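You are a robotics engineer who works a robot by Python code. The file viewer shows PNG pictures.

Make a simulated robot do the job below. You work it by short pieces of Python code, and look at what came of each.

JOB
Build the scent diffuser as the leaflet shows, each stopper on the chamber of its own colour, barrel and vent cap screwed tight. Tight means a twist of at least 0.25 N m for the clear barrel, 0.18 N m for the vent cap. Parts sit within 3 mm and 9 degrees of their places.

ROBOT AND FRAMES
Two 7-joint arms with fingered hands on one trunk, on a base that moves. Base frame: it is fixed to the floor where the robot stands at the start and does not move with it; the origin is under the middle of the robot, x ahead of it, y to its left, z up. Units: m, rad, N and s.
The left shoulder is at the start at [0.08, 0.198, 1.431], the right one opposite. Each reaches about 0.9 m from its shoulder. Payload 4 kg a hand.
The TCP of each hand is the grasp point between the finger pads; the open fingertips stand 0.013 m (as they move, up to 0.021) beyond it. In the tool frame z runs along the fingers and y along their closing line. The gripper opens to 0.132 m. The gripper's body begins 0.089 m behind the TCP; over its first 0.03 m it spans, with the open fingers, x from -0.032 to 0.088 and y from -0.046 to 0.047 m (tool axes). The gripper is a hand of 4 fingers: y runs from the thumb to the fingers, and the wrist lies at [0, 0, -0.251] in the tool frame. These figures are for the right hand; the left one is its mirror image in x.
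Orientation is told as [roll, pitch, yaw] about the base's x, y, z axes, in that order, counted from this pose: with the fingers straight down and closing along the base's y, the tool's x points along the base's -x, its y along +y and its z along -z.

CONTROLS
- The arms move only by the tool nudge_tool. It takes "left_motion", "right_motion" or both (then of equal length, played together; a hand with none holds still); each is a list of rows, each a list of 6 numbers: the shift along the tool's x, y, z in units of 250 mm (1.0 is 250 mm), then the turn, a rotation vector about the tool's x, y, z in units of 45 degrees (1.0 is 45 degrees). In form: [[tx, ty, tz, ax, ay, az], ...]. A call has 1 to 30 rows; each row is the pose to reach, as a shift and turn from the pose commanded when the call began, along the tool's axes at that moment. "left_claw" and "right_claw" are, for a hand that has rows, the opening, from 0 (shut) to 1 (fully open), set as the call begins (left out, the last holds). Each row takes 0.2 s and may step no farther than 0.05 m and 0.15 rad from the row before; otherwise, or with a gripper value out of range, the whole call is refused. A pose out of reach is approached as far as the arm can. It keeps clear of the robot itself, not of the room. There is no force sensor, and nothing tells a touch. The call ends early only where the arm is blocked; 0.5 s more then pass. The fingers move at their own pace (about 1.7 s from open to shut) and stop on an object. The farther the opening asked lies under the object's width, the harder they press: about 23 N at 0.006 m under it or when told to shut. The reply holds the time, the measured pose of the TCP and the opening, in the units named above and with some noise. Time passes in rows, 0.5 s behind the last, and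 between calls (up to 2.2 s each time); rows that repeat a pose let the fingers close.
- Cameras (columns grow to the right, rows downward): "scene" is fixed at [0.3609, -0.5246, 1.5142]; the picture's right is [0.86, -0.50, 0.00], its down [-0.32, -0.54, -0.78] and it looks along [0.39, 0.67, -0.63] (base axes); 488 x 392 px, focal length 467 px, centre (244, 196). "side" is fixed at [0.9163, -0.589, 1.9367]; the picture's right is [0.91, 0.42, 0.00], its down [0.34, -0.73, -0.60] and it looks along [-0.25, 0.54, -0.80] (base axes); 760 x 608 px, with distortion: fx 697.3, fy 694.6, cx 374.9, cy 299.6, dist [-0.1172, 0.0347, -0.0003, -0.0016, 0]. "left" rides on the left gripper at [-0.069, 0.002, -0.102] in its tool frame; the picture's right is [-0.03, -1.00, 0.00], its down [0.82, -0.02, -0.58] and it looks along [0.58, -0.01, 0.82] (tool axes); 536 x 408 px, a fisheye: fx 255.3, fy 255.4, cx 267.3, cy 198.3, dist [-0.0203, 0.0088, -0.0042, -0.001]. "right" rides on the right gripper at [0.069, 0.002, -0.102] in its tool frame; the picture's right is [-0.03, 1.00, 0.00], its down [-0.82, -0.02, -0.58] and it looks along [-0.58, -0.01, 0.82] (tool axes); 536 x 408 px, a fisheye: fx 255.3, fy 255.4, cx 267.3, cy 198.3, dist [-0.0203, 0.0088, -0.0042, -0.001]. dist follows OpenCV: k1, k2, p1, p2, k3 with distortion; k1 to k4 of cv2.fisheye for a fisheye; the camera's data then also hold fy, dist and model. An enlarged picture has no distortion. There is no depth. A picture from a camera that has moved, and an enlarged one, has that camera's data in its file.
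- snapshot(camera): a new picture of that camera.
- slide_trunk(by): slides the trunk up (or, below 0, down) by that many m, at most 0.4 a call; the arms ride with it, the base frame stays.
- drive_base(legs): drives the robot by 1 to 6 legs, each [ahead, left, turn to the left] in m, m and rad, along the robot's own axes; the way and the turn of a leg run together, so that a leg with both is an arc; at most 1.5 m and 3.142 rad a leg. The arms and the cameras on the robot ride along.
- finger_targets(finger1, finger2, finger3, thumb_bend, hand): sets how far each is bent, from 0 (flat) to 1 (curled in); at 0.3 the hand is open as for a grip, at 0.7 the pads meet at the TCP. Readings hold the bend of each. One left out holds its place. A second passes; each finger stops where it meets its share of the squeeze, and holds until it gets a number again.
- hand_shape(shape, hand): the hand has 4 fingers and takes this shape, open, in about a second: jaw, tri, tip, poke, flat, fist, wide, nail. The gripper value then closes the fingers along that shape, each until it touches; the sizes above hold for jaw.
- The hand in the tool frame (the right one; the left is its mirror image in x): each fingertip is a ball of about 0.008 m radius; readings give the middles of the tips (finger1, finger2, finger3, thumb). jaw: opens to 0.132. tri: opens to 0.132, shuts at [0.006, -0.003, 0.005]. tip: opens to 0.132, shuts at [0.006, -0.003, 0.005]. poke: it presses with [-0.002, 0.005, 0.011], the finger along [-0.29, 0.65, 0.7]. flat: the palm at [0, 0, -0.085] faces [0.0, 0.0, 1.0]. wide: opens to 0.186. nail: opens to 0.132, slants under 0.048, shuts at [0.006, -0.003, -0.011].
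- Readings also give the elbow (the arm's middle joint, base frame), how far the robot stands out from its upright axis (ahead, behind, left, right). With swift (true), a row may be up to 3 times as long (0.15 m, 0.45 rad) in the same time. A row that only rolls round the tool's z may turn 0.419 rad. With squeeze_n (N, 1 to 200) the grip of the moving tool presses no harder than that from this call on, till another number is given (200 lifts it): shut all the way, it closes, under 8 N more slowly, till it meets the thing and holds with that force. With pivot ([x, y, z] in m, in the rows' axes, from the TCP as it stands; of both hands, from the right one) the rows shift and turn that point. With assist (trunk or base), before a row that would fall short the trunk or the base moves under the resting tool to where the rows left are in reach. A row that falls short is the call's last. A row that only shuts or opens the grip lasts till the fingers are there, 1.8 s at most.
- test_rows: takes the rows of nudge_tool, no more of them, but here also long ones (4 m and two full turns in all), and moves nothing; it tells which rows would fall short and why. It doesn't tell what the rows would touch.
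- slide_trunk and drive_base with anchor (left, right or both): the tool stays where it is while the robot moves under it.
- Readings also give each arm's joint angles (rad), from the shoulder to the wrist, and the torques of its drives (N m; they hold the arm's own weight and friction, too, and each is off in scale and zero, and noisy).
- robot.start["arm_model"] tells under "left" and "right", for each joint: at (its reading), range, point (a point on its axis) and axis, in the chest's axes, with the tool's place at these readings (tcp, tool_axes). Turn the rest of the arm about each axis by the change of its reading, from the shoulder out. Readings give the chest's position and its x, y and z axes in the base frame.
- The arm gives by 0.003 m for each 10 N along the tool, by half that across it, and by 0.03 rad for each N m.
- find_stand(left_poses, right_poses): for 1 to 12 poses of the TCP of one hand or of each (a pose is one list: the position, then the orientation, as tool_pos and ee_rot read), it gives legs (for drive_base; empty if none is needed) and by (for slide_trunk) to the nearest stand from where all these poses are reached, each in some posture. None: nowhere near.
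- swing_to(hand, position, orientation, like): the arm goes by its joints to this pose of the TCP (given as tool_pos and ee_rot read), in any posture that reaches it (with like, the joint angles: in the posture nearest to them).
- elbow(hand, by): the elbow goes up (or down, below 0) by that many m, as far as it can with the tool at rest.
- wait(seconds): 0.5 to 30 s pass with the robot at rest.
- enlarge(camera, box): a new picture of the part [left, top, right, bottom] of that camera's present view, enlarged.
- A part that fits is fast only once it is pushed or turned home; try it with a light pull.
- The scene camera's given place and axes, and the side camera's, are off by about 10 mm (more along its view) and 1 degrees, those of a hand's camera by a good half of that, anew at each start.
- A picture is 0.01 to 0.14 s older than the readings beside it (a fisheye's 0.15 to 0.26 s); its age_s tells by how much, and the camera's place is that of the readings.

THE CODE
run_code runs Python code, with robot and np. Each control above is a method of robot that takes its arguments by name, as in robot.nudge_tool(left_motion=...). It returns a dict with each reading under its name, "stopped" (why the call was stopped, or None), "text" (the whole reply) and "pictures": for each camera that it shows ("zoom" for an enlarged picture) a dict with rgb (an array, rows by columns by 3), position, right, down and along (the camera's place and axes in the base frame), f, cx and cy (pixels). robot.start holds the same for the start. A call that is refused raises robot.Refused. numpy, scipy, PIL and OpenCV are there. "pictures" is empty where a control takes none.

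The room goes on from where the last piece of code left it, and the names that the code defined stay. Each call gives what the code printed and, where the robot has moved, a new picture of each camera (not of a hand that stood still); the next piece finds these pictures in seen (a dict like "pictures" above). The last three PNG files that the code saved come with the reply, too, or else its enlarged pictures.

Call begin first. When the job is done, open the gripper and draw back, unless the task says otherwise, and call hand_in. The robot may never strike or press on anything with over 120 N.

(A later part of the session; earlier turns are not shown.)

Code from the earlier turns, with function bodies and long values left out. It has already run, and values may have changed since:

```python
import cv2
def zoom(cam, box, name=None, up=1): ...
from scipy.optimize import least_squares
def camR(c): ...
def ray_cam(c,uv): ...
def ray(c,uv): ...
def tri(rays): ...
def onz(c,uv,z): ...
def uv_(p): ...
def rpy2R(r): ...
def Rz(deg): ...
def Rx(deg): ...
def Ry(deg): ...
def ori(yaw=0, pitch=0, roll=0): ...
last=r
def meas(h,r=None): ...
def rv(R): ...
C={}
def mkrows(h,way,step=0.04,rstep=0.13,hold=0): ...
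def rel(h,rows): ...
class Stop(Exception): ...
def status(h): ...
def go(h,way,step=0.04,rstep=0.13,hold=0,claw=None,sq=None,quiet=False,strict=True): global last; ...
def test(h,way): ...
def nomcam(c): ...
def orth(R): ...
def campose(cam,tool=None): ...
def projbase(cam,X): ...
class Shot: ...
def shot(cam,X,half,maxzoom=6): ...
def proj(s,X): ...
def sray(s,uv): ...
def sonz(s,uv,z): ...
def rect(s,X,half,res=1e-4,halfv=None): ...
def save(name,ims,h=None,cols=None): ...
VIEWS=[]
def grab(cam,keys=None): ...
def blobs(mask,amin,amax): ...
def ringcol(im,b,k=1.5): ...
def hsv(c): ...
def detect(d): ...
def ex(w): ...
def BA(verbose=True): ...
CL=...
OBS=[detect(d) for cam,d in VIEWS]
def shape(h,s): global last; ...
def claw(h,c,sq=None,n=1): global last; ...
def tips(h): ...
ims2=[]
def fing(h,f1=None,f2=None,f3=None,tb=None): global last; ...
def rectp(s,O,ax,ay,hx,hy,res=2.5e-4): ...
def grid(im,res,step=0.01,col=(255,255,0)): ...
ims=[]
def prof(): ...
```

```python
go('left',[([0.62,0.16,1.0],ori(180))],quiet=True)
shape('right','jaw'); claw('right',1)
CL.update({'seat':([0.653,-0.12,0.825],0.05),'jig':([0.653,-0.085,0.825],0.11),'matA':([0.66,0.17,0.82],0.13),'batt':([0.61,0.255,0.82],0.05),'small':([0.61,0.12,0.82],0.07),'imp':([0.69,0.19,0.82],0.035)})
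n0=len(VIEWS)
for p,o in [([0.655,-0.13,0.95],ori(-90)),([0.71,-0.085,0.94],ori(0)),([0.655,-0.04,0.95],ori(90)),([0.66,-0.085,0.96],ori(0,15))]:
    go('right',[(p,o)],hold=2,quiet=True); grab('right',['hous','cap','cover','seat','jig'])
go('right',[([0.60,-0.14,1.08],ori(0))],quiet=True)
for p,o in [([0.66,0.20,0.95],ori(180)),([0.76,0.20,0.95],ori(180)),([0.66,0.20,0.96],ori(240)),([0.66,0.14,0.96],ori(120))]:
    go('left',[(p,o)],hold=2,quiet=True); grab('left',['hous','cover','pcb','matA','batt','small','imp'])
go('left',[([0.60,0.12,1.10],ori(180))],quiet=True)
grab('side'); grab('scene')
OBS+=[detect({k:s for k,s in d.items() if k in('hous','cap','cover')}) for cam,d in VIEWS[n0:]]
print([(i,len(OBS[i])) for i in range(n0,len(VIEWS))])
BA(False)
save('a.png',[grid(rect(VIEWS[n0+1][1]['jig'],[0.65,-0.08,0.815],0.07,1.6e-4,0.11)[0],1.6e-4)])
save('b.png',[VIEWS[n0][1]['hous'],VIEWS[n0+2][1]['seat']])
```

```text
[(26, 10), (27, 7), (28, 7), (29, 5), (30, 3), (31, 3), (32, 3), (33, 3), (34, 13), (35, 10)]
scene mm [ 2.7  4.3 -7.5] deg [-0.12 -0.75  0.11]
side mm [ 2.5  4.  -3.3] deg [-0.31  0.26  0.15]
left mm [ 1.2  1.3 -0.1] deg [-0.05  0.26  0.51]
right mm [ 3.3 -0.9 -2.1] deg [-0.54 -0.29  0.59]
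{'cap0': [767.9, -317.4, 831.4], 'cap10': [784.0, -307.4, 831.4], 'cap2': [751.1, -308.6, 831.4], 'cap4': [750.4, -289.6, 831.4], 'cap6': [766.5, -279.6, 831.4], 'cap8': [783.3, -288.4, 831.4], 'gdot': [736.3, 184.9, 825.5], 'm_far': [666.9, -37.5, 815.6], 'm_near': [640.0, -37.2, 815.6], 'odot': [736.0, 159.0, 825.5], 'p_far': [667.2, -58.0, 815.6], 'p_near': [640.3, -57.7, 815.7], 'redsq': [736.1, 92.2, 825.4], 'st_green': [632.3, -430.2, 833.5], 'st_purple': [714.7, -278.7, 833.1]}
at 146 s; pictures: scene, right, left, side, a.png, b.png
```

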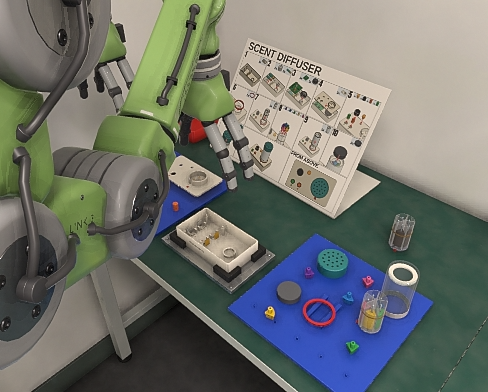

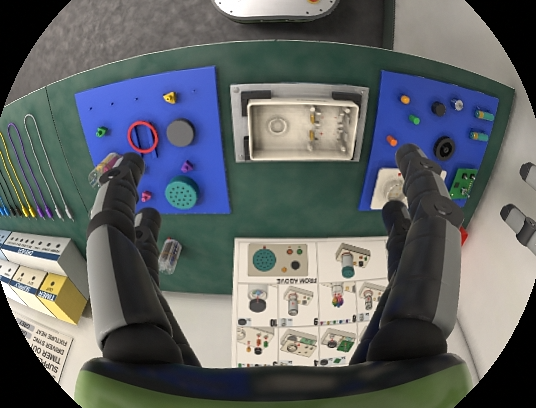

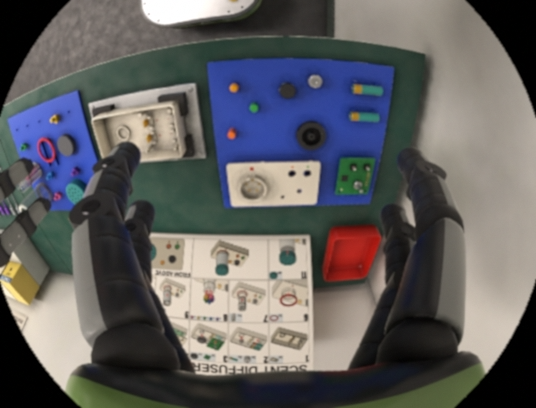

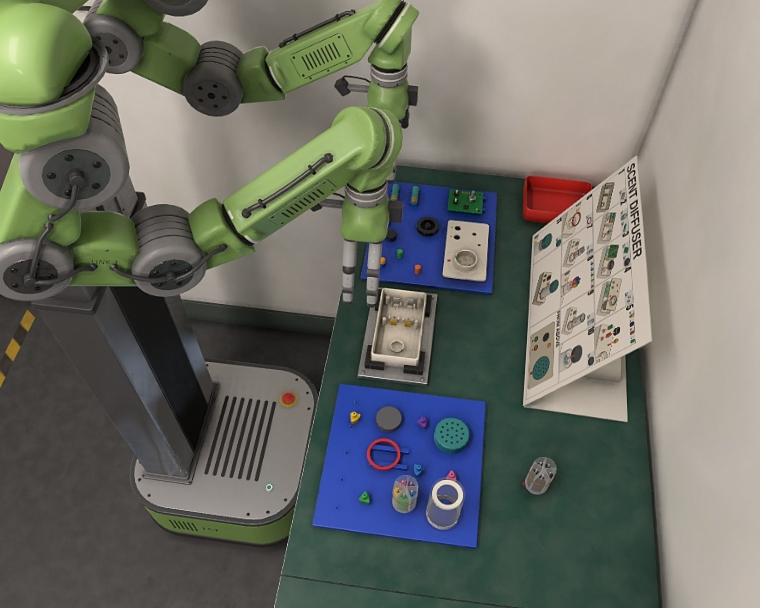

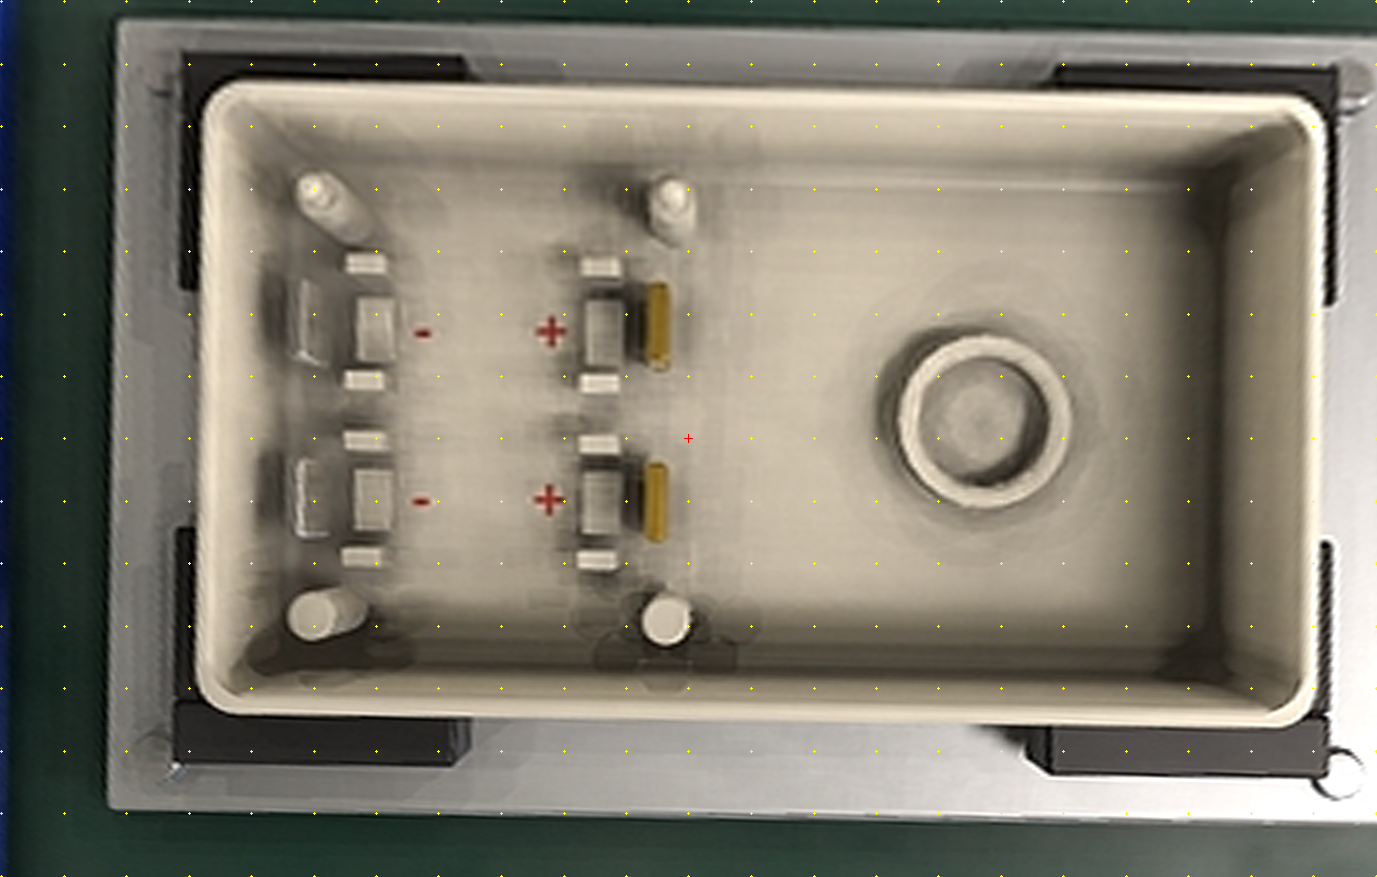

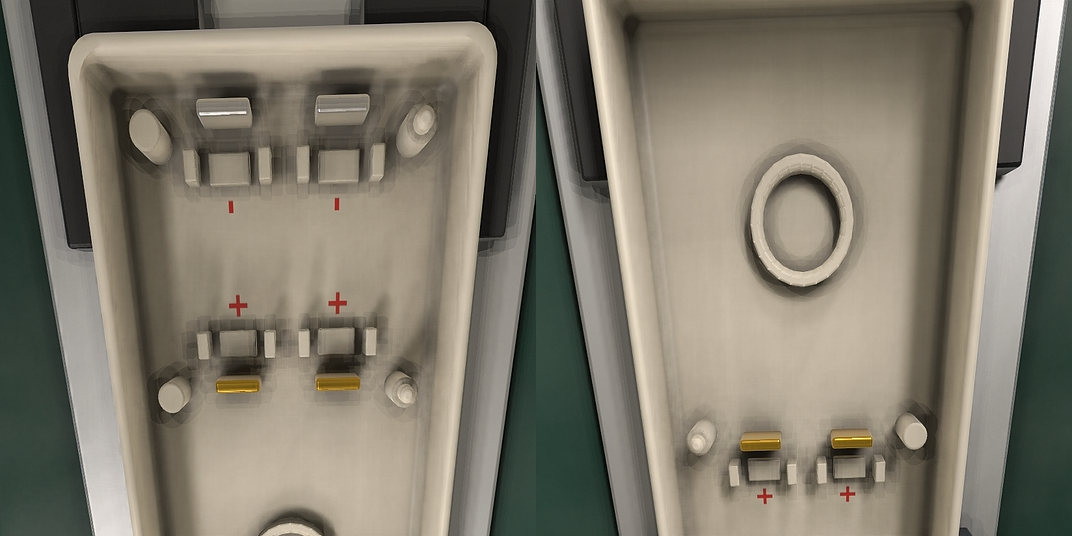

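```python
# everything here in mm
def circ(c,r,n=36,R=None,a0=0,a1=360):
    a=np.radians(np.linspace(a0,a1,n,endpoint=(a1-a0)<360)); P=np.c_[np.cos(a),np.sin(a),0*a]*r; T=np.c_[-np.sin(a),np.cos(a),0*a]
    if R is not None: P=P@R.T;T=T@R.T
    return P+np.array(c,float),T
def seg(a,b,n=16,m=0.08):
    a=np.array(a,float);b=np.array(b,float); t=np.linspace(m,1-m,n)[:,None]
    return a+(b-a)*t,np.tile((b-a)/np.linalg.norm(b-a),(n,1))
def box(c,hu,hv,yaw=0,n=16,m=0.1,R=None):
    R=Rz(yaw) if R is None else R; K=[np.array(c,float)+R@[su*hu,sv*hv,0] for su,sv in[(-1,-1),(1,-1),(1,1),(-1,1)]]
    return [seg(K[i],K[(i+1)%4],n,m) for i in range(4)]
def cpos(s): return campose(s.cam,s.tool)[0]*1000
def sil(s,a,b,r,n=10,m=0.1):
    a=np.array(a,float);b=np.array(b,float); ax=(b-a)/np.linalg.norm(b-a); d=cpos(s)-a; d-=ax*(d@ax); D=np.linalg.norm(d); d/=D; e=np.cross(ax,d); c=r/D; sn=np.sqrt(1-c*c)
    return [seg(a+r*(c*d+k*sn*e),b+r*(c*d+k*sn*e),n,m) for k in(1,-1)]
def azim(s,c): d=cpos(s)-np.array(c); return np.degrees(np.arctan2(d[1],d[0]))
def near(s,c,r,n=18,w=75,R=None): a=azim(s,c); return circ(c,r,n,R,a-w,a+w)
def far(s,c,r,n=18,w=75,R=None): a=azim(s,c)+180; return circ(c,r,n,R,a-w,a+w)
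def pm(s,P): return proj(s,np.atleast_2d(P)/1000.)
def cat(prims): return np.vstack([p[0] for p in prims]),np.vstack([p[1] for p in prims])
def fimg(s):
    if not hasattr(s,'fi'): s.fi=cv2.GaussianBlur(np.sqrt(s.rgb.astype(np.float32)/255)*255,(0,0),0.8)
    return s.fi
def search(s,P,T,win,gmin=3):
    uv=pm(s,P); t=pm(s,P+0.05*T)-uv; t/=np.linalg.norm(t,axis=1)[:,None]+1e-12; nn=np.c_[-t[:,1],t[:,0]]
    p,R=campose(s.cam,s.tool); dep=((P/1000-p)@R)[:,2]*1000; sc=s.f/np.maximum(dep,1)   # px per mm
    K=24; w=np.maximum(win*sc,2.0); off=np.linspace(-1,1,2*K+1)[None,:]*w[:,None]
    im=fimg(s); G=0
    for ta in(-1.5,0,1.5):
        for sg in(1,-1):
            q=uv[:,None,:]+(off[...,None]+sg*0.8)*nn[:,None,:]+ta*t[:,None,:]
            G=G+sg*cv2.remap(im,q[...,0].astype(np.float32),q[...,1].astype(np.float32),cv2.INTER_LINEAR)/3
    g=np.linalg.norm(G,axis=2); pk=np.zeros_like(g,bool); pk[:,1:-1]=(g[:,1:-1]>=g[:,:-2])&(g[:,1:-1]>g[:,2:])
    sc_=np.where(pk,g*np.exp(-0.8*(off/w[:,None])**2),0); j=sc_.argmax(1); i=np.arange(len(j)); j=np.clip(j,1,2*K-1)
    a,b,c=g[i,j-1],g[i,j],g[i,j+1]; dd=np.clip(0.5*(a-c)/(a-2*b+c-1e-9),-1,1); o=off[i,j]+dd*w/K
    H,W=im.shape[:2]; ok=(sc_.max(1)>0)&(b>gmin)&(uv[:,0]>w+2)&(uv[:,0]<W-w-3)&(uv[:,1]>w+2)&(uv[:,1]<H-w-3)&(dep>20)
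    q=uv+o[:,None]*nn
    if getattr(s,'mask',None) is not None: ok&=~s.mask[np.clip(q[:,1],0,H-1).astype(int),np.clip(q[:,0],0,W-1).astype(int)]
    return q,nn,sc,ok,np.minimum(b/12,1)
def fit(model,x0,shots,free=None,wins=(2,1.2,0.7,0.5),prior=None,show=True,gmin=3):
    x=dict(x0); free=list(free or x0); prior=prior or {}
    for win in wins:
        M=[search(s,*cat(model(x,s)),win,gmin) for s in shots]
        def res(v):
            y=dict(x); y.update(zip(free,v)); R=[]
            for s,(q,nn,sc,ok,wt) in zip(shots,M):
                R.append((((pm(s,cat(model(y,s))[0])-q)*nn).sum(1)/sc*wt)[ok])
            R.append(np.array([(y[k]-x0[k])*0.2/prior.get(k,10) for k in free]))
            return np.concatenate(R)
        sol=least_squares(res,[x[k] for k in free],loss='cauchy',f_scale=max(0.12,win*0.2),diff_step=None,max_nfev=25)
        x.update(zip(free,sol.x))
    if show:
        r=sol.fun[:-len(free)]; tot=sum(len(m[3]) for m in M); J=sol.jac; sd=0.2*np.sqrt(np.diag(np.linalg.pinv(J.T@J)))
        print(' '.join(f'{k}={x[k]:.2f}(±{e:.2f})' for k,e in zip(free,sd)),f'| inl {np.sum(abs(r)<0.25)}/{tot} med {np.median(abs(r)):.2f}')
    return x
def draw(s,prims,c=None,half=None,size=420,col=(0,255,0),gam=1.0,extra=None):
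    """crop round c (mm), turned so that up in the room is up, with model points"""
    P=cat(prims)[0] if prims else np.zeros((0,3)); c=np.array(c if c is not None else (P.max(0)+P.min(0))/2,float)
    half=half or np.linalg.norm(P-c,axis=1).max()*1.35
    d=c-cpos(s); d/=np.linalg.norm(d); p,R=campose(s.cam,s.tool)
    up=np.array([0,0,1.])+0.35*np.array([1.,0,0])*(abs(d[2])>0.93)*3; ex_=np.cross(d,up); ex_/=np.linalg.norm(ex_); ey=np.cross(d,ex_)
    res=2*half/size; im=rectp(s,c/1000,ex_,ey,half/1000,half/1000,res/1000)[:size,:size].copy()
    if gam!=1: im=np.clip(255*(im/255.)**gam,0,255).astype(np.uint8)
    o=cpos(s); D=np.linalg.norm(c-o)
    def put(P,col):
        x=P-o; x=x*(D/(x@d))[:,None]
        for a,b in zip((x@ex_+half)/res,(x@ey+half)/res): cv2.circle(im,(int(round(a*16)),int(round(b*16))),14,col,-1,cv2.LINE_AA,4)
    if len(P): put(P,col)
    if extra: put(cat(extra)[0],(255,0,255))
    s.view=(o,d,ex_,ey,D,half,res)
    return im
def vray(s,xy):
    o,d,ex_,ey,D,half,res=s.view; v=d*D+ex_*(xy[0]*res-half)+ey*(xy[1]*res-half); return o,v/np.linalg.norm(v)
def vonz(s,xy,z):
    o,v=vray(s,xy); return o+v*(z-o[2])/v[2]
def SH(k,lo=n0): return [d[k] for cam,d in VIEWS[lo:] if k in d]
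def m_rim(x,s): return box([x['u'],x['v'],x['z']],x['hu'],x['hv'],x['a'],n=24)
JS=SH('jig')
rim=fit(m_rim,dict(u=653,v=-90,z=852,hu=42.5,hv=75,a=-0.7),JS,wins=(3,2,1.2,0.7,0.5))
def m_seat(x,s): return [circ([x['u'],x['v'],x['z']],x['ri']),far(s,[x['u'],x['v'],x['z']],x['ro'])]
seat=fit(m_seat,dict(u=652.6,v=-126.3,z=821,ri=10.5,ro=13.5),SH('seat'))
save('a.png',[draw(s,m_rim(rim,s)+m_seat(seat,s),half=95,size=500) for s in JS],cols=3)
```

```text
u=652.83(±0.03) v=-89.29(±0.03) z=846.91(±0.05) hu=43.70(±0.02) hv=76.37(±0.03) a=-0.76(±0.03) | inl 453/576 med 0.10
u=652.48(±0.02) v=-126.20(±0.02) z=820.18(±0.07) ri=10.22(±0.02) ro=13.54(±0.03) | inl 292/324 med 0.05
at 146 s; pictures: a.png
```

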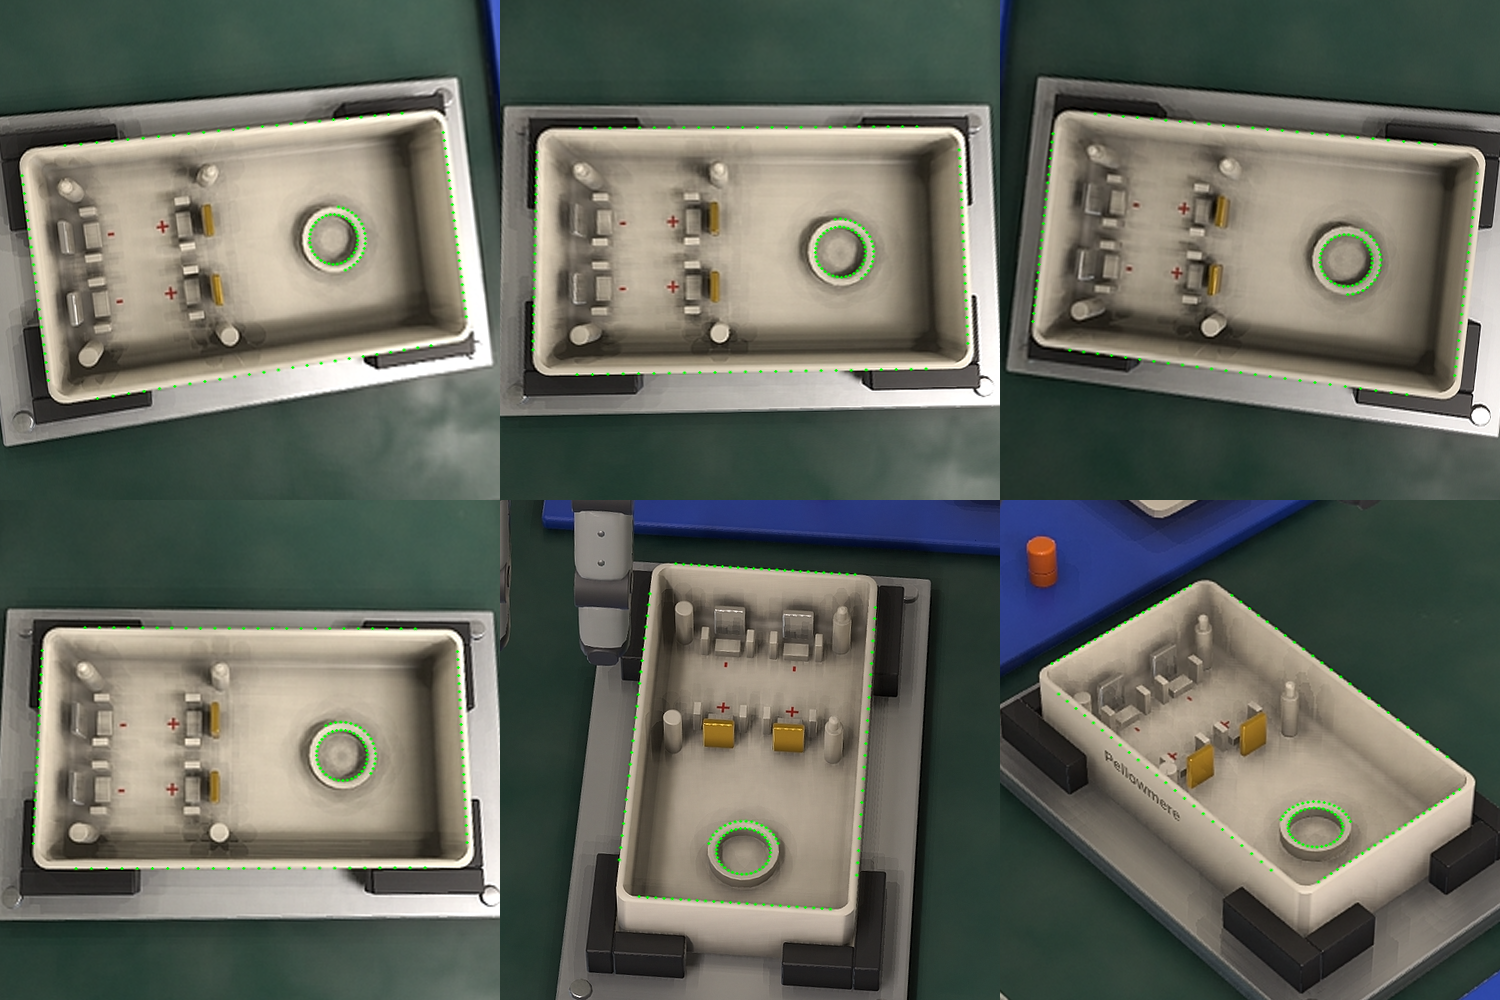

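```python
HC=np.array([652.9,-89.3,0]); HA=-0.76
def H(du,dv,z): return HC+Rz(HA)@[du,dv,z]
def toH(p): return Rz(HA).T@(np.array(p)-HC)
HS=SH('hous'); HS4=[s for s in HS if s.cam!='left']
def m_disc(x,s): return [circ([x['u'],x['v'],x['z']],x['r'],24)]
posts={}
for n,du,dv in [('nl',-28.5,61),('nr',-28.5,12.5)]:
    p=H(du,dv,835); x=fit(m_disc,dict(u=p[0],v=p[1],z=835,r=3.4),HS4,wins=(2.5,1.5,1,0.6,0.5)); posts[n]=x; print(n,toH([x['u'],x['v'],x['z']]))
def m_clips(x,s):
    return sum([box(H(x['c']+su*x['sp']+k*x['w'],x['v']+sv*x['l'],x['z']),x['hu'],x['hv'],HA,n=4,m=0.2) for su in(-1,1) for k in(-1,1) for sv in(-1,1)],[])
clips=fit(m_clips,dict(c=0,sp=13.4,w=9,v=41.5,l=18,z=825,hu=1.3,hv=3),HS4,wins=(1.5,1,0.7,0.5))
def m_jig(x,s):
    P=box(H(x['pu'],x['pv'],x['pz']),x['phu'],x['phv'],x['pa'],n=24)
    for su in(-1,1):
        for sv in(-1,1):
            K=lambda a,b:H(x['bu']+su*a,x['bv']+sv*b,x['bz'])
            P+=[seg(K(x['ou'],x['ov']),K(x['ou'],x['iv']),8),seg(K(x['ou'],x['ov']),K(x['iu'],x['ov']),7)]
    return P
jig=fit(m_jig,dict(pu=0,pv=0,pz=812,phu=64,phv=103,pa=HA,bu=0,bv=0,bz=826,ou=54,ov=87,iv=45,iu=18),JS,free=['pu','pv','pz','phu','phv','pa','bu','bv','bz','ou','ov'],wins=(4,3,2,1.2,0.7,0.5))
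save('a.png',[draw(s,m_jig(jig,s)+m_clips(clips,s)+m_disc(posts['nl'],s)+m_disc(posts['nr'],s),half=112,size=620) for s in (JS[1],JS[4])],cols=3)
save('b.png',[grid(rect(VIEWS[n0+4][1]['matA'],[0.685,0.175,0.822],0.125,2.7e-4,0.14)[0],2.7e-4)])
```

```text
u=623.73(±0.06) v=-26.98(±0.09) z=835.07(±0.19) r=4.35(±0.05) | inl 71/144 med 0.11
nl [-29.9894  61.928  835.0687]
u=622.17(±0.03) v=-76.92(±0.04) z=835.00(±0.11) r=3.46(±0.02) | inl 120/144 med 0.05
nr [-30.8928  11.9674 835.0024]
c=0.05(±0.02) sp=13.43(±0.01) w=8.85(±0.01) v=40.78(±0.02) l=17.94(±0.01) z=826.50(±0.04) hu=1.41(±0.01) hv=2.89(±0.01) | inl 749/768 med 0.05
pu=0.09(±0.03) pv=-0.92(±0.03) pz=810.35(±0.05) phu=64.55(±0.03) phv=104.48(±0.03) pa=-0.68(±0.03) bu=0.03(±0.03) bv=-1.10(±0.04) bz=826.84(±0.07) ou=54.20(±0.03) ov=87.99(±0.04) | inl 664/936 med 0.14
at 146 s; pictures: a.png, b.png
```

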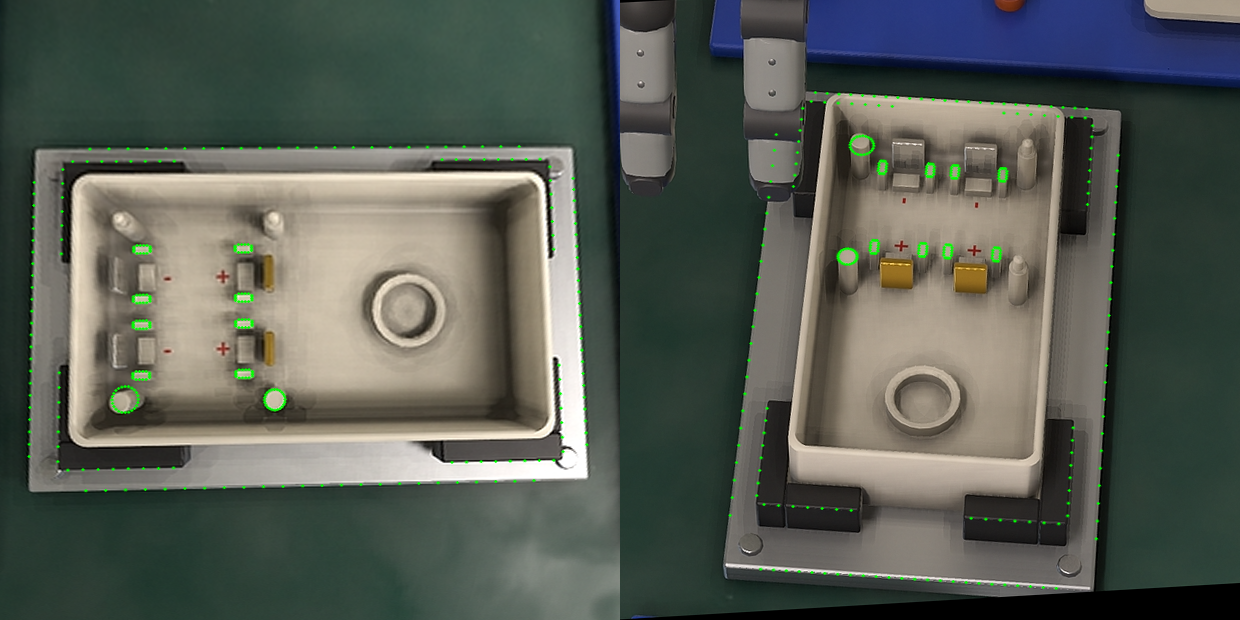

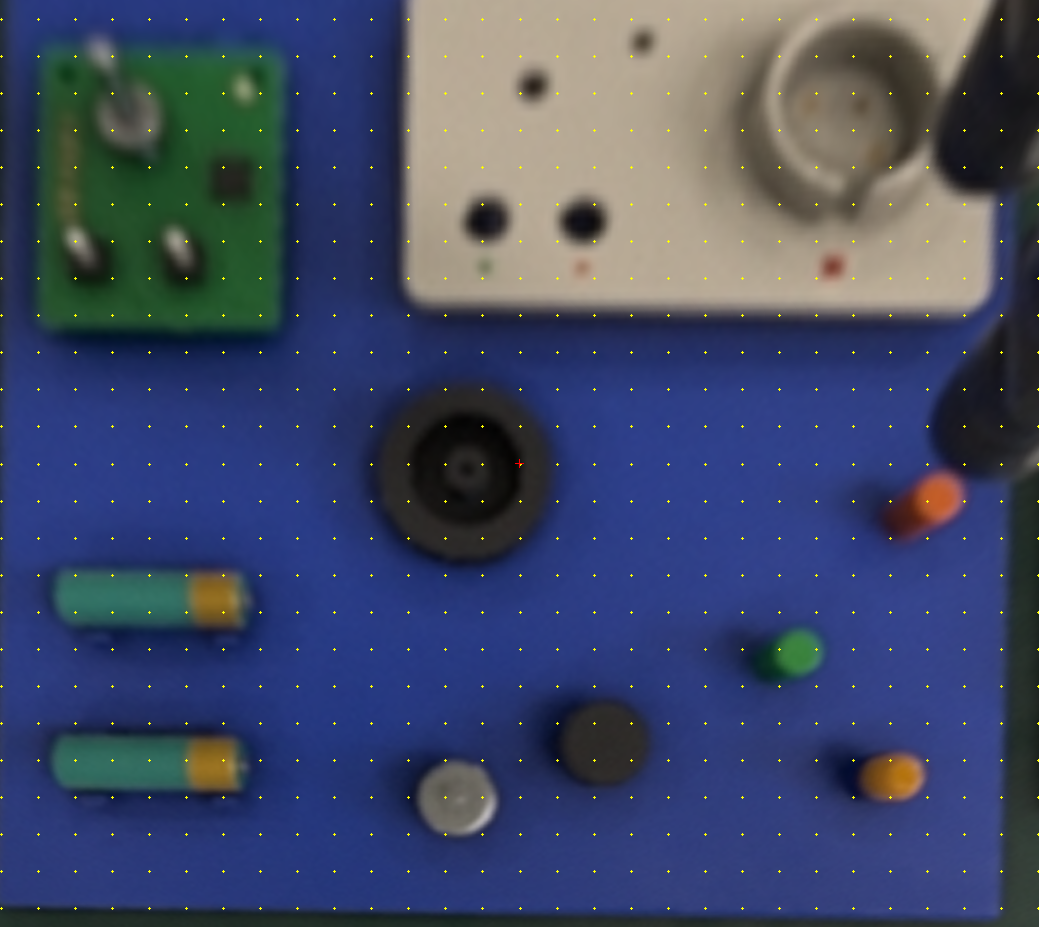

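```python
rim=fit(m_rim,dict(u=652.9,v=-90.3,z=847,hu=43.7,hv=77.5,a=-0.72),JS,wins=(0.9,0.7,0.5))
def g2(x,y): return dict(u=685+(464-y)*0.27,v=175+(519-x)*0.27)
def m_mat(x,s): return box([x['u'],x['v'],x['z']],x['hu'],x['hv'],x['a'],n=24,m=0.05)
MA=[d['matA'] for cam,d in VIEWS[n0:] if 'matA' in d]
PARTS={}
def m_cyl(x,s):
    c=lambda z:[x['u'],x['v'],z]
    return [circ(c(x['zt']),x['r']-x.get('ch',0),30)]+sil(s,c(x['zb']),c(x['zt']),x['r'],6,0.2)+[near(s,c(x['zb']),x['r'],10,60)]
SS=SH('small'); ims=[]
sd=[s for s in SS if s.cam=='side'][0]
for n,g,r_,zt in [('motor',g2(458,797),10,826),('knob',g2(604,741),11.4,826),('green',g2(770,665),6,829),('orange',g2(905,520),6,829),('led',g2(868,776),6,829)]:
    X=np.array([g['u'],g['v'],820])/1000
    s1=shot('side',X,0.03); PARTS[n]=dict(shots=[s1]+SS[:4])
    x=fit(m_cyl,dict(u=g['u'],v=g['v'],r=r_,zt=zt,zb=811),PARTS[n]['shots'],wins=(3,2,1.2,0.7,0.5)); PARTS[n]['x']=x
    ims+=[draw(s,m_cyl(x,s),half=20,size=290,gam=0.8) for s in (s1,SS[0],SS[1])]
save('a.png',[ims[i+3*j] for i in range(3) for j in range(5)],cols=5)
```

```text
u=652.84(±0.03) v=-90.43(±0.03) z=846.82(±0.05) hu=43.72(±0.03) hv=77.58(±0.03) a=-0.77(±0.03) | inl 437/576 med 0.10
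code21:15: RuntimeWarning: invalid value encountered in sqrt
  a=np.array(a,float);b=np.array(b,float); ax=(b-a)/np.linalg.norm(b-a); d=cpos(s)-a; d-=ax*(d@ax); D=np.linalg.norm(d); d/=D; e=np.cross(ax,d); c=r/D; sn=np.sqrt(1-c*c)
u=594.66(±0.04) v=192.04(±0.04) r=9.96(±0.03) zt=824.85(±0.21) zb=811.26(±0.28) | inl 145/260 med 0.09
Traceback (most recent call last):
  File "code23", line 16, in <module>
    ims+=[draw(s,m_cyl(x,s),half=20,size=290,gam=0.8) for s in (s1,SS[0],SS[1])]
          ~~~~^^^^^^^^^^^^^^^^^^^^^^^^^^^^^^^^^^^^^^^
  File "code21", line 69, in draw
    if len(P): put(P,col)
               ~~~^^^^^^^
  File "code21", line 68, in put
    for a,b in zip((x@ex_+half)/res,(x@ey+half)/res): cv2.circle(im,(int(round(a*16)),int(round(b*16))),14,col,-1,cv2.LINE_AA,4)
                                                                         ~~~~~^^^^^^
ValueError: cannot convert float NaN to integer
at 146 s; pictures: 287_zoom.png
```

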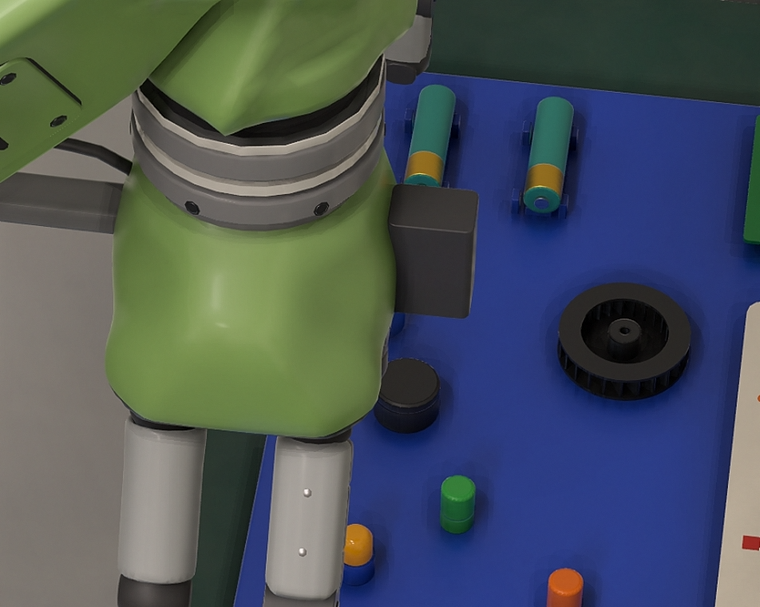

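```python
def sil(s,a,b,r,n=10,m=0.1):
    a=np.array(a,float);b=np.array(b,float); ax=(b-a)/np.linalg.norm(b-a); d=cpos(s)-a; d-=ax*(d@ax); D=np.linalg.norm(d); d/=D; e=np.cross(ax,d); c=min(r/D,0.99); sn=np.sqrt(1-c*c)
    return [seg(a+r*(c*d+k*sn*e),b+r*(c*d+k*sn*e),n,m) for k in(1,-1)]
HC=np.array([652.85,-90.4,0]); HA=-0.74
for p in ([0.53,-0.12,1.05],[0.50,-0.12,1.0],[0.48,-0.14,0.95],[0.50,-0.5,1.0]):
    print(p,test('right',[(p,ori(0))])[:330])
```

```text
[0.53, -0.12, 1.05] every row is in reach
right fingertips at the last pose, as now bent (base frame): [[0.501, 0.11, 1.046], [0.535, 0.121, 1.046], [0.58, -0.02, 1.046], [0.545, -0.031, 1.046]]
[0.5, -0.12, 1.0] every row is in reach
right fingertips at the last pose, as now bent (base frame): [[0.472, 0.101, 0.996], [0.506, 0.112, 0.996], [0.551, -0.03, 0.996], [0.517, -0.04, 0.996]]
[0.48, -0.14, 0.95] every row is in reach
right fingertips at the last pose, as now bent (base frame): [[0.459, 0.076, 0.946], [0.493, 0.086, 0.946], [0.538, -0.055, 0.946], [0.503, -0.066, 0.946]]
[0.5, -0.5, 1.0] right hand would fall short: row 3, 4, 5 (row 3: the arm would meet the robot's body; short by 0.036 m and 0.0 rad; another posture of the arm reaches the last pose; with assist the robot looks for a place from which the rows are in reach)
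right fingertips at the last pose, as now bent (base frame): [[0.586, -0.262, 0.996], [0.6
at 146 s; pictures: scene, side
```

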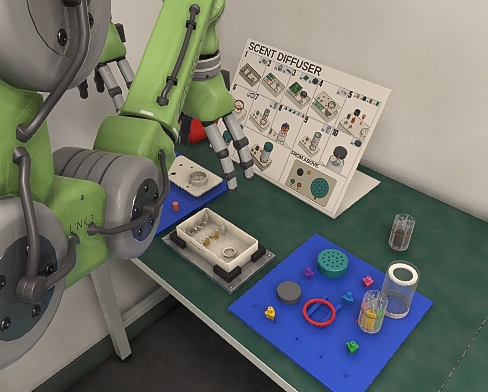

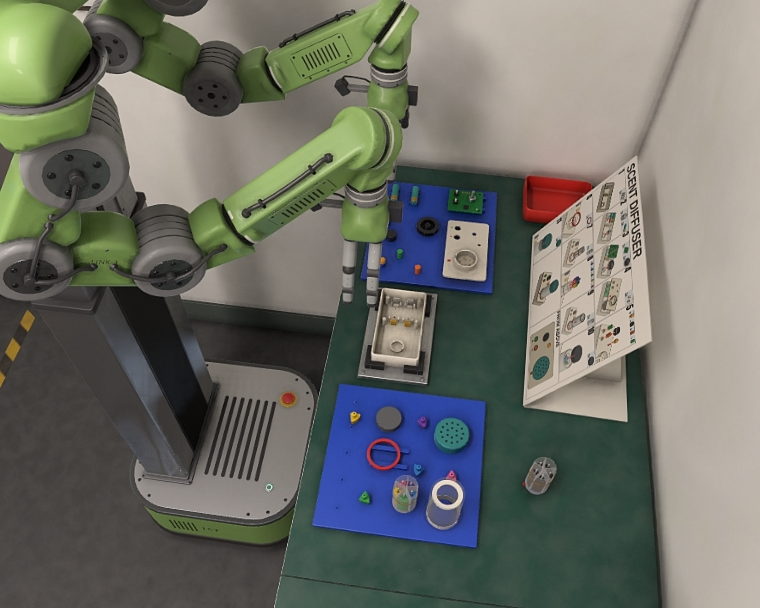

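```python
RPARK=([0.48,-0.14,0.95],ori(0))
go('right',[([0.50,-0.14,1.04],ori(0)),RPARK],hold=2)
ims=[]
for n,g,r_,zt in [('motor',g2(458,797),10,826),('knob',g2(604,741),11.4,826),('green',g2(770,665),6,829),('orange',g2(905,520),6,829),('led',g2(868,776),6,829)]:
    X=np.array([g['u'],g['v'],820])/1000
    s1=shot('side',X,0.03); PARTS[n]=dict(shots=[s1]+SS[:4])
    x=fit(m_cyl,dict(u=g['u'],v=g['v'],r=r_,zt=zt,zb=811),PARTS[n]['shots'],wins=(3,2,1.2,0.7,0.5)); PARTS[n]['x']=x
    ims+=[draw(s,m_cyl(x,s),half=20,size=290,gam=0.8) for s in (s1,SS[0],SS[1])]
save('a.png',[ims[i+3*j] for i in range(3) for j in range(5)],cols=5)
```

```text
right pos [ 479.4 -141.   954. ] dpos [-0.6 -1.   4. ] drot(deg) [-0.17  0.34  0.26] w 131.3
u=594.60(±0.04) v=192.03(±0.04) r=9.96(±0.02) zt=824.69(±0.13) zb=810.92(±0.30) | inl 172/260 med 0.12
u=609.56(±0.03) v=151.89(±0.04) r=11.77(±0.02) zt=823.36(±0.09) zb=809.41(±0.16) | inl 199/260 med 0.11
u=632.78(±0.03) v=105.07(±0.06) r=5.91(±0.03) zt=823.60(±0.09) zb=811.58(±0.14) | inl 152/260 med 0.10
u=670.70(±0.05) v=71.30(±0.07) r=6.22(±0.04) zt=832.41(±0.16) zb=807.63(±0.23) | inl 88/260 med 0.12
u=600.67(±0.04) v=79.63(±0.05) r=4.98(±0.03) zt=825.65(±0.11) zb=812.62(±0.19) | inl 143/260 med 0.12
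at 148 s; pictures: scene, right, side, a.png
```

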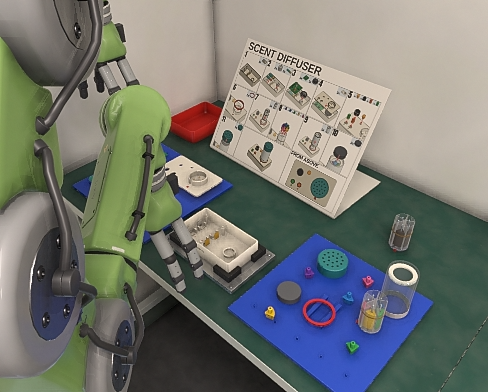

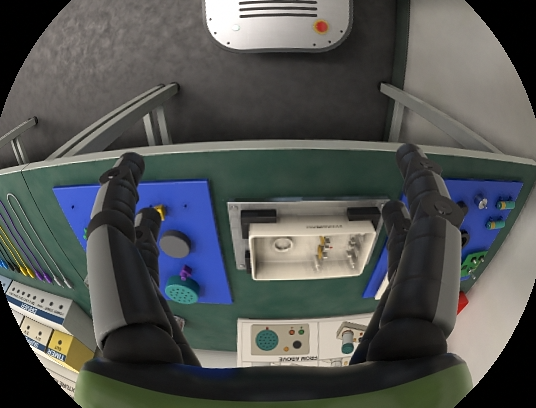

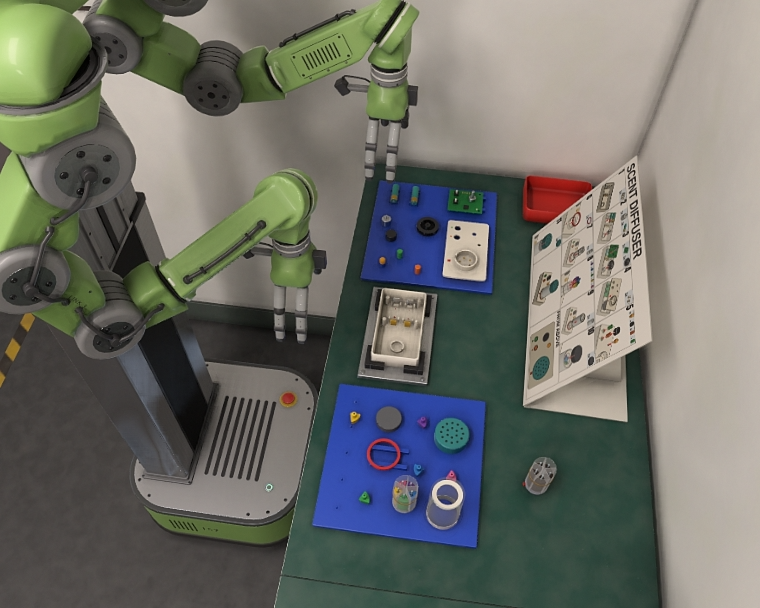

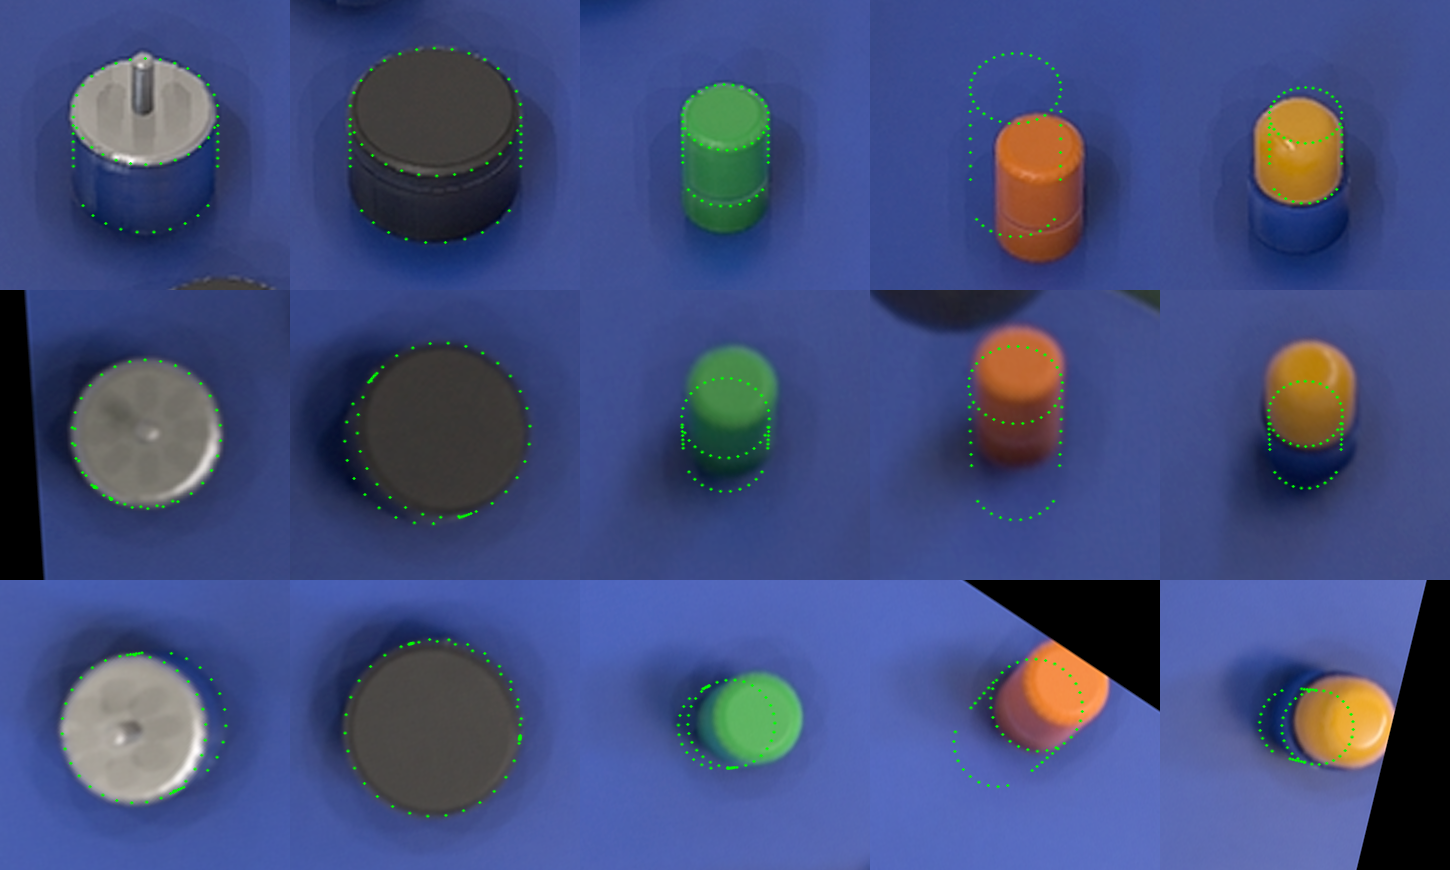

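```python
sA=shot('side',[0.69,0.175,0.81],0.15)
matA=fit(m_mat,dict(u=686,v=177,z=810,hu=128,hv=133,a=-0.7),MA[:4]+[sA],wins=(6,4,2.5,1.5,1,0.7))
ims=[draw(sA,m_mat(matA,sA),half=170,size=580)]
for n,u,v,zt in [('green',632.8,101.5,828.5),('orange',673.8,69.5,828.5)]:
    x=fit(m_cyl,dict(u=u,v=v,r=6,zt=zt,zb=810),PARTS[n]['shots'],wins=(2,1.2,0.7,0.5),prior=dict(zb=0.1,r=0.05)); PARTS[n]['x']=x
def m_bat(x,s):
    a=Rz(x['a'])@[0,1,0]; c=np.array([x['u'],x['v'],x['z']]); Rc=Rz(x['a'])@Rx(90)
    return sil(s,c-a*x['l'],c+a*x['l'],x['r'],12)+[circ(c+k*a*x['l'],x['r'],12,Rc,10,170) for k in(-1,1)]
sB=shot('side',[0.625,0.275,0.82],0.05); BS=SH('batt')[:4]+[sB]; bats=[]
for u in (604.5,648.5):
    bats.append(fit(m_bat,dict(u=u,v=274,z=820,r=7.2,l=25,a=-0.7),BS,wins=(2.5,1.5,1,0.7,0.5)))
ims2=[draw(s,m_bat(bats[0],s)+m_bat(bats[1],s),half=42,size=480,gam=0.8) for s in (sB,BS[0],BS[2])]
save('a.png',ims); save('b.png',ims2)
```

```text
u=684.46(±0.06) v=178.19(±0.08) z=814.94(±0.13) hu=121.74(±0.07) hv=131.46(±0.08) a=-0.73(±0.03) | inl 107/480 med 0.31
u=633.05(±0.02) v=101.95(±0.03) r=5.93(±0.02) zt=827.31(±0.06) zb=809.62(±0.09) | inl 245/260 med 0.06
u=674.08(±0.04) v=68.51(±0.05) r=6.01(±0.03) zt=825.19(±0.12) zb=811.25(±0.13) | inl 125/260 med 0.11
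u=603.98(±0.03) v=275.04(±0.12) z=820.14(±0.16) r=7.06(±0.04) l=23.91(±0.05) a=-0.66(±0.10) | inl 158/240 med 0.08
u=648.89(±0.03) v=273.98(±0.11) z=820.98(±0.16) r=6.99(±0.03) l=23.75(±0.07) a=-0.86(±0.10) | inl 173/240 med 0.07
at 148 s; pictures: a.png, b.png
```

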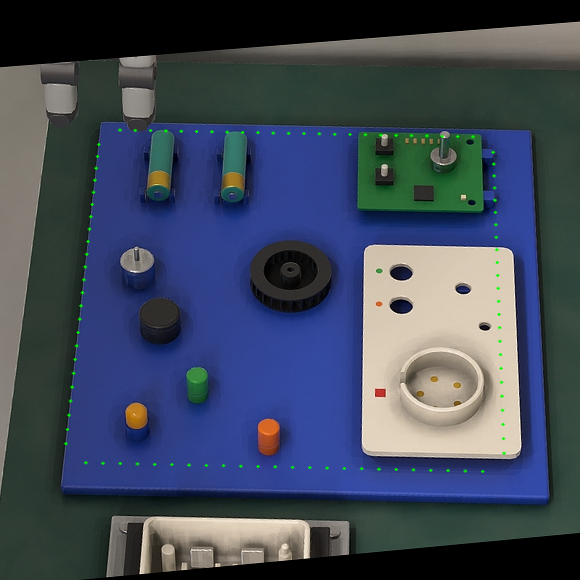

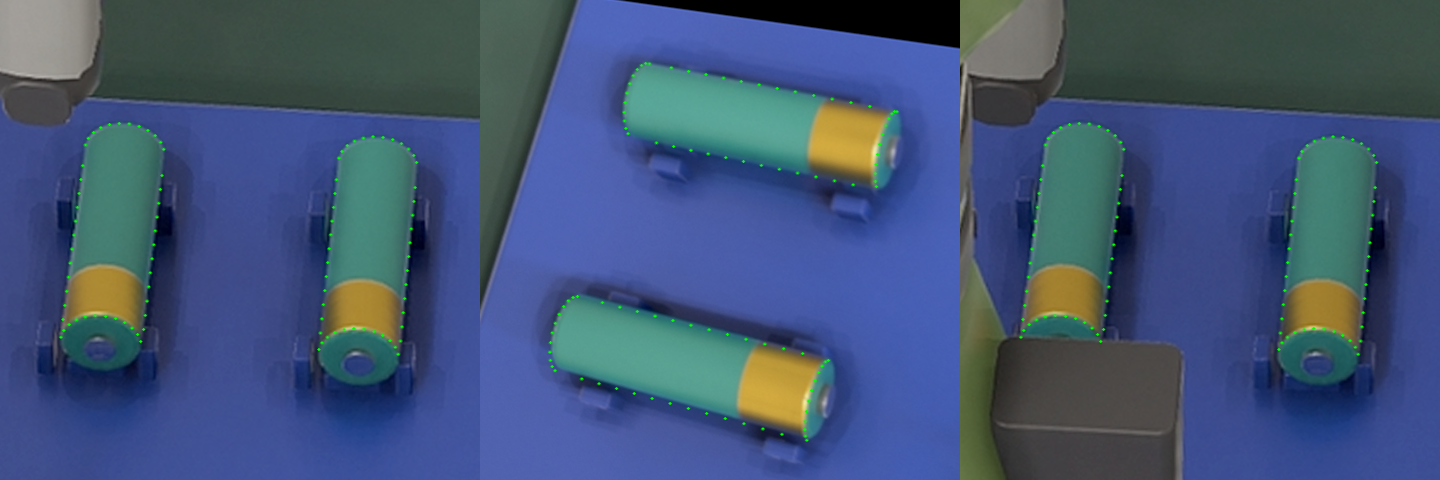

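```python
K=np.array([vonz(sA,p,809.7) for p in [(101,122),(531,130),(549,496),(62,488)]]); print(K)
matA=fit(m_mat,dict(u=K[:,0].mean(),v=K[:,1].mean(),z=809.7,hu=(K[1,0]+K[2,0]-K[0,0]-K[3,0])/4,hv=(K[0,1]+K[1,1]-K[2,1]-K[3,1])/4,a=-0.7),MA[:4]+[sA],wins=(2.5,1.5,1,0.7))
sC=shot('side',[0.768,0.13,0.825],0.075); CS=[s for s in SH('cover') if s.cam=='left']+[sC]+[d['cover'] for c,d in VIEWS[14:20] if 'cover' in d]
def L_(x,du,dv,z=0): return np.array([x['u'],x['v'],x['z']])+Rz(x['a'])@[du,dv,z]
def m_cover(x,s):
    c=L_(x,x['su'],x['sv'],x['sh'])
    return box(L_(x,0,0),x['hu'],x['hv'],x['a'],n=16)+[circ(c,x['ri'],30,None,195,525),circ(c,x['ro'],30,None,195,525)]+[circ(L_(x,x['bu'],x[k]),x['br'],16) for k in('gv','ov')]+[circ(L_(x,x['ku'],x['kv']),x['kr'],12),circ(L_(x,x['lu'],x['lv']),x['lr'],12)]
for p in [(401,272),(401,305),(463,288),(485,326)]: print(vonz(sA,p,825.4))
print(vonz(sA,(442,380),840))
cov=dict(u=769.8,v=127.6,z=825.4,a=-0.75,hu=43.7,hv=77.6,su=0,sv=-35.8,sh=15,ri=20.6,ro=23.2,bu=-22,gv=56.8,ov=31,br=6.5,ku=13.4,kv=44,kr=4.2,lu=25,lv=15.5,lr=3.1)
cov=fit(m_cover,cov,CS,wins=(2,1.3,0.9,0.6,0.5))
sP=shot('side',[0.76,0.27,0.825],0.04); PS=SH('pcb')[:4]+[sP]
sI=shot('side',[0.684,0.189,0.82],0.03); IS=SH('imp')[:4]+[sI]
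def m_imp(x,s):
    c=lambda z:[x['u'],x['v'],z]
    return [circ(c(x['z']),x['r'],36),circ(c(x['z']),x['ri'],24),circ(c(x['zh']),x['rh'],12),circ(c(x['zh']),x['rb'],8)]
imp=fit(m_imp,dict(u=683.7,v=189,z=821,r=23,ri=15,zh=821,rh=5.2,rb=1.6),IS,wins=(1.5,1,0.7,0.5),gmin=2)
save('a.png',[draw(s,m_cover(cov,s),half=90,size=700) for s in (sC,CS[1])])
save('b.png',[draw(sI,m_imp(imp,sI),half=30,size=450,gam=0.5),draw(IS[0],m_imp(imp,IS[0]),half=30,size=450,gam=0.5),draw(sP,[],[758,270,825],48,450),draw(PS[0],[],[758,270,825],48,450),draw(PS[1],[],[758,270,825],48,450),draw(PS[2],[],[758,270,825],48,450)],cols=3)
print([s.cam for s in PS])
```

```text
[[564.0238 322.961  809.7   ]
 [832.7968 319.7522 809.7   ]
 [828.854   32.5008 809.7   ]
 [561.0196  34.1076 809.7   ]]
u=696.40(±0.03) v=178.28(±0.03) z=808.55(±0.06) hu=134.51(±0.03) hv=144.55(±0.03) a=-0.80(±0.01) | inl 288/480 med 0.19
[749.256  183.8694 825.4   ]
[748.8871 157.9942 825.4   ]
[785.1026 171.7778 825.4   ]
[796.823 142.544 825.4  ]
[770.2101  89.3709 840.    ]
u=770.58(±0.03) v=127.63(±0.02) z=825.31(±0.04) a=-0.76(±0.02) hu=44.05(±0.02) hv=77.97(±0.02) su=-0.08(±0.04) sv=-35.94(±0.02) sh=13.00(±0.06) ri=20.31(±0.02) ro=23.39(±0.02) bu=-22.28(±0.04) gv=56.59(±0.05) ov=30.73(±0.05) br=6.43(±0.02) ku=13.55(±0.05) kv=44.59(±0.05) kr=4.17(±0.03) lu=25.53(±0.04) lv=15.78(±0.04) lr=2.93(±0.03) | inl 1696/1980 med 0.06
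u=684.55(±0.03) v=189.62(±0.02) z=820.06(±0.07) r=23.95(±0.03) ri=15.75(±0.03) zh=820.68(±0.13) rh=5.79(±0.06) rb=1.69(±0.05) | inl 367/400 med 0.07
['left', 'left', 'left', 'left', 'side']
at 148 s; pictures: a.png, b.png
```

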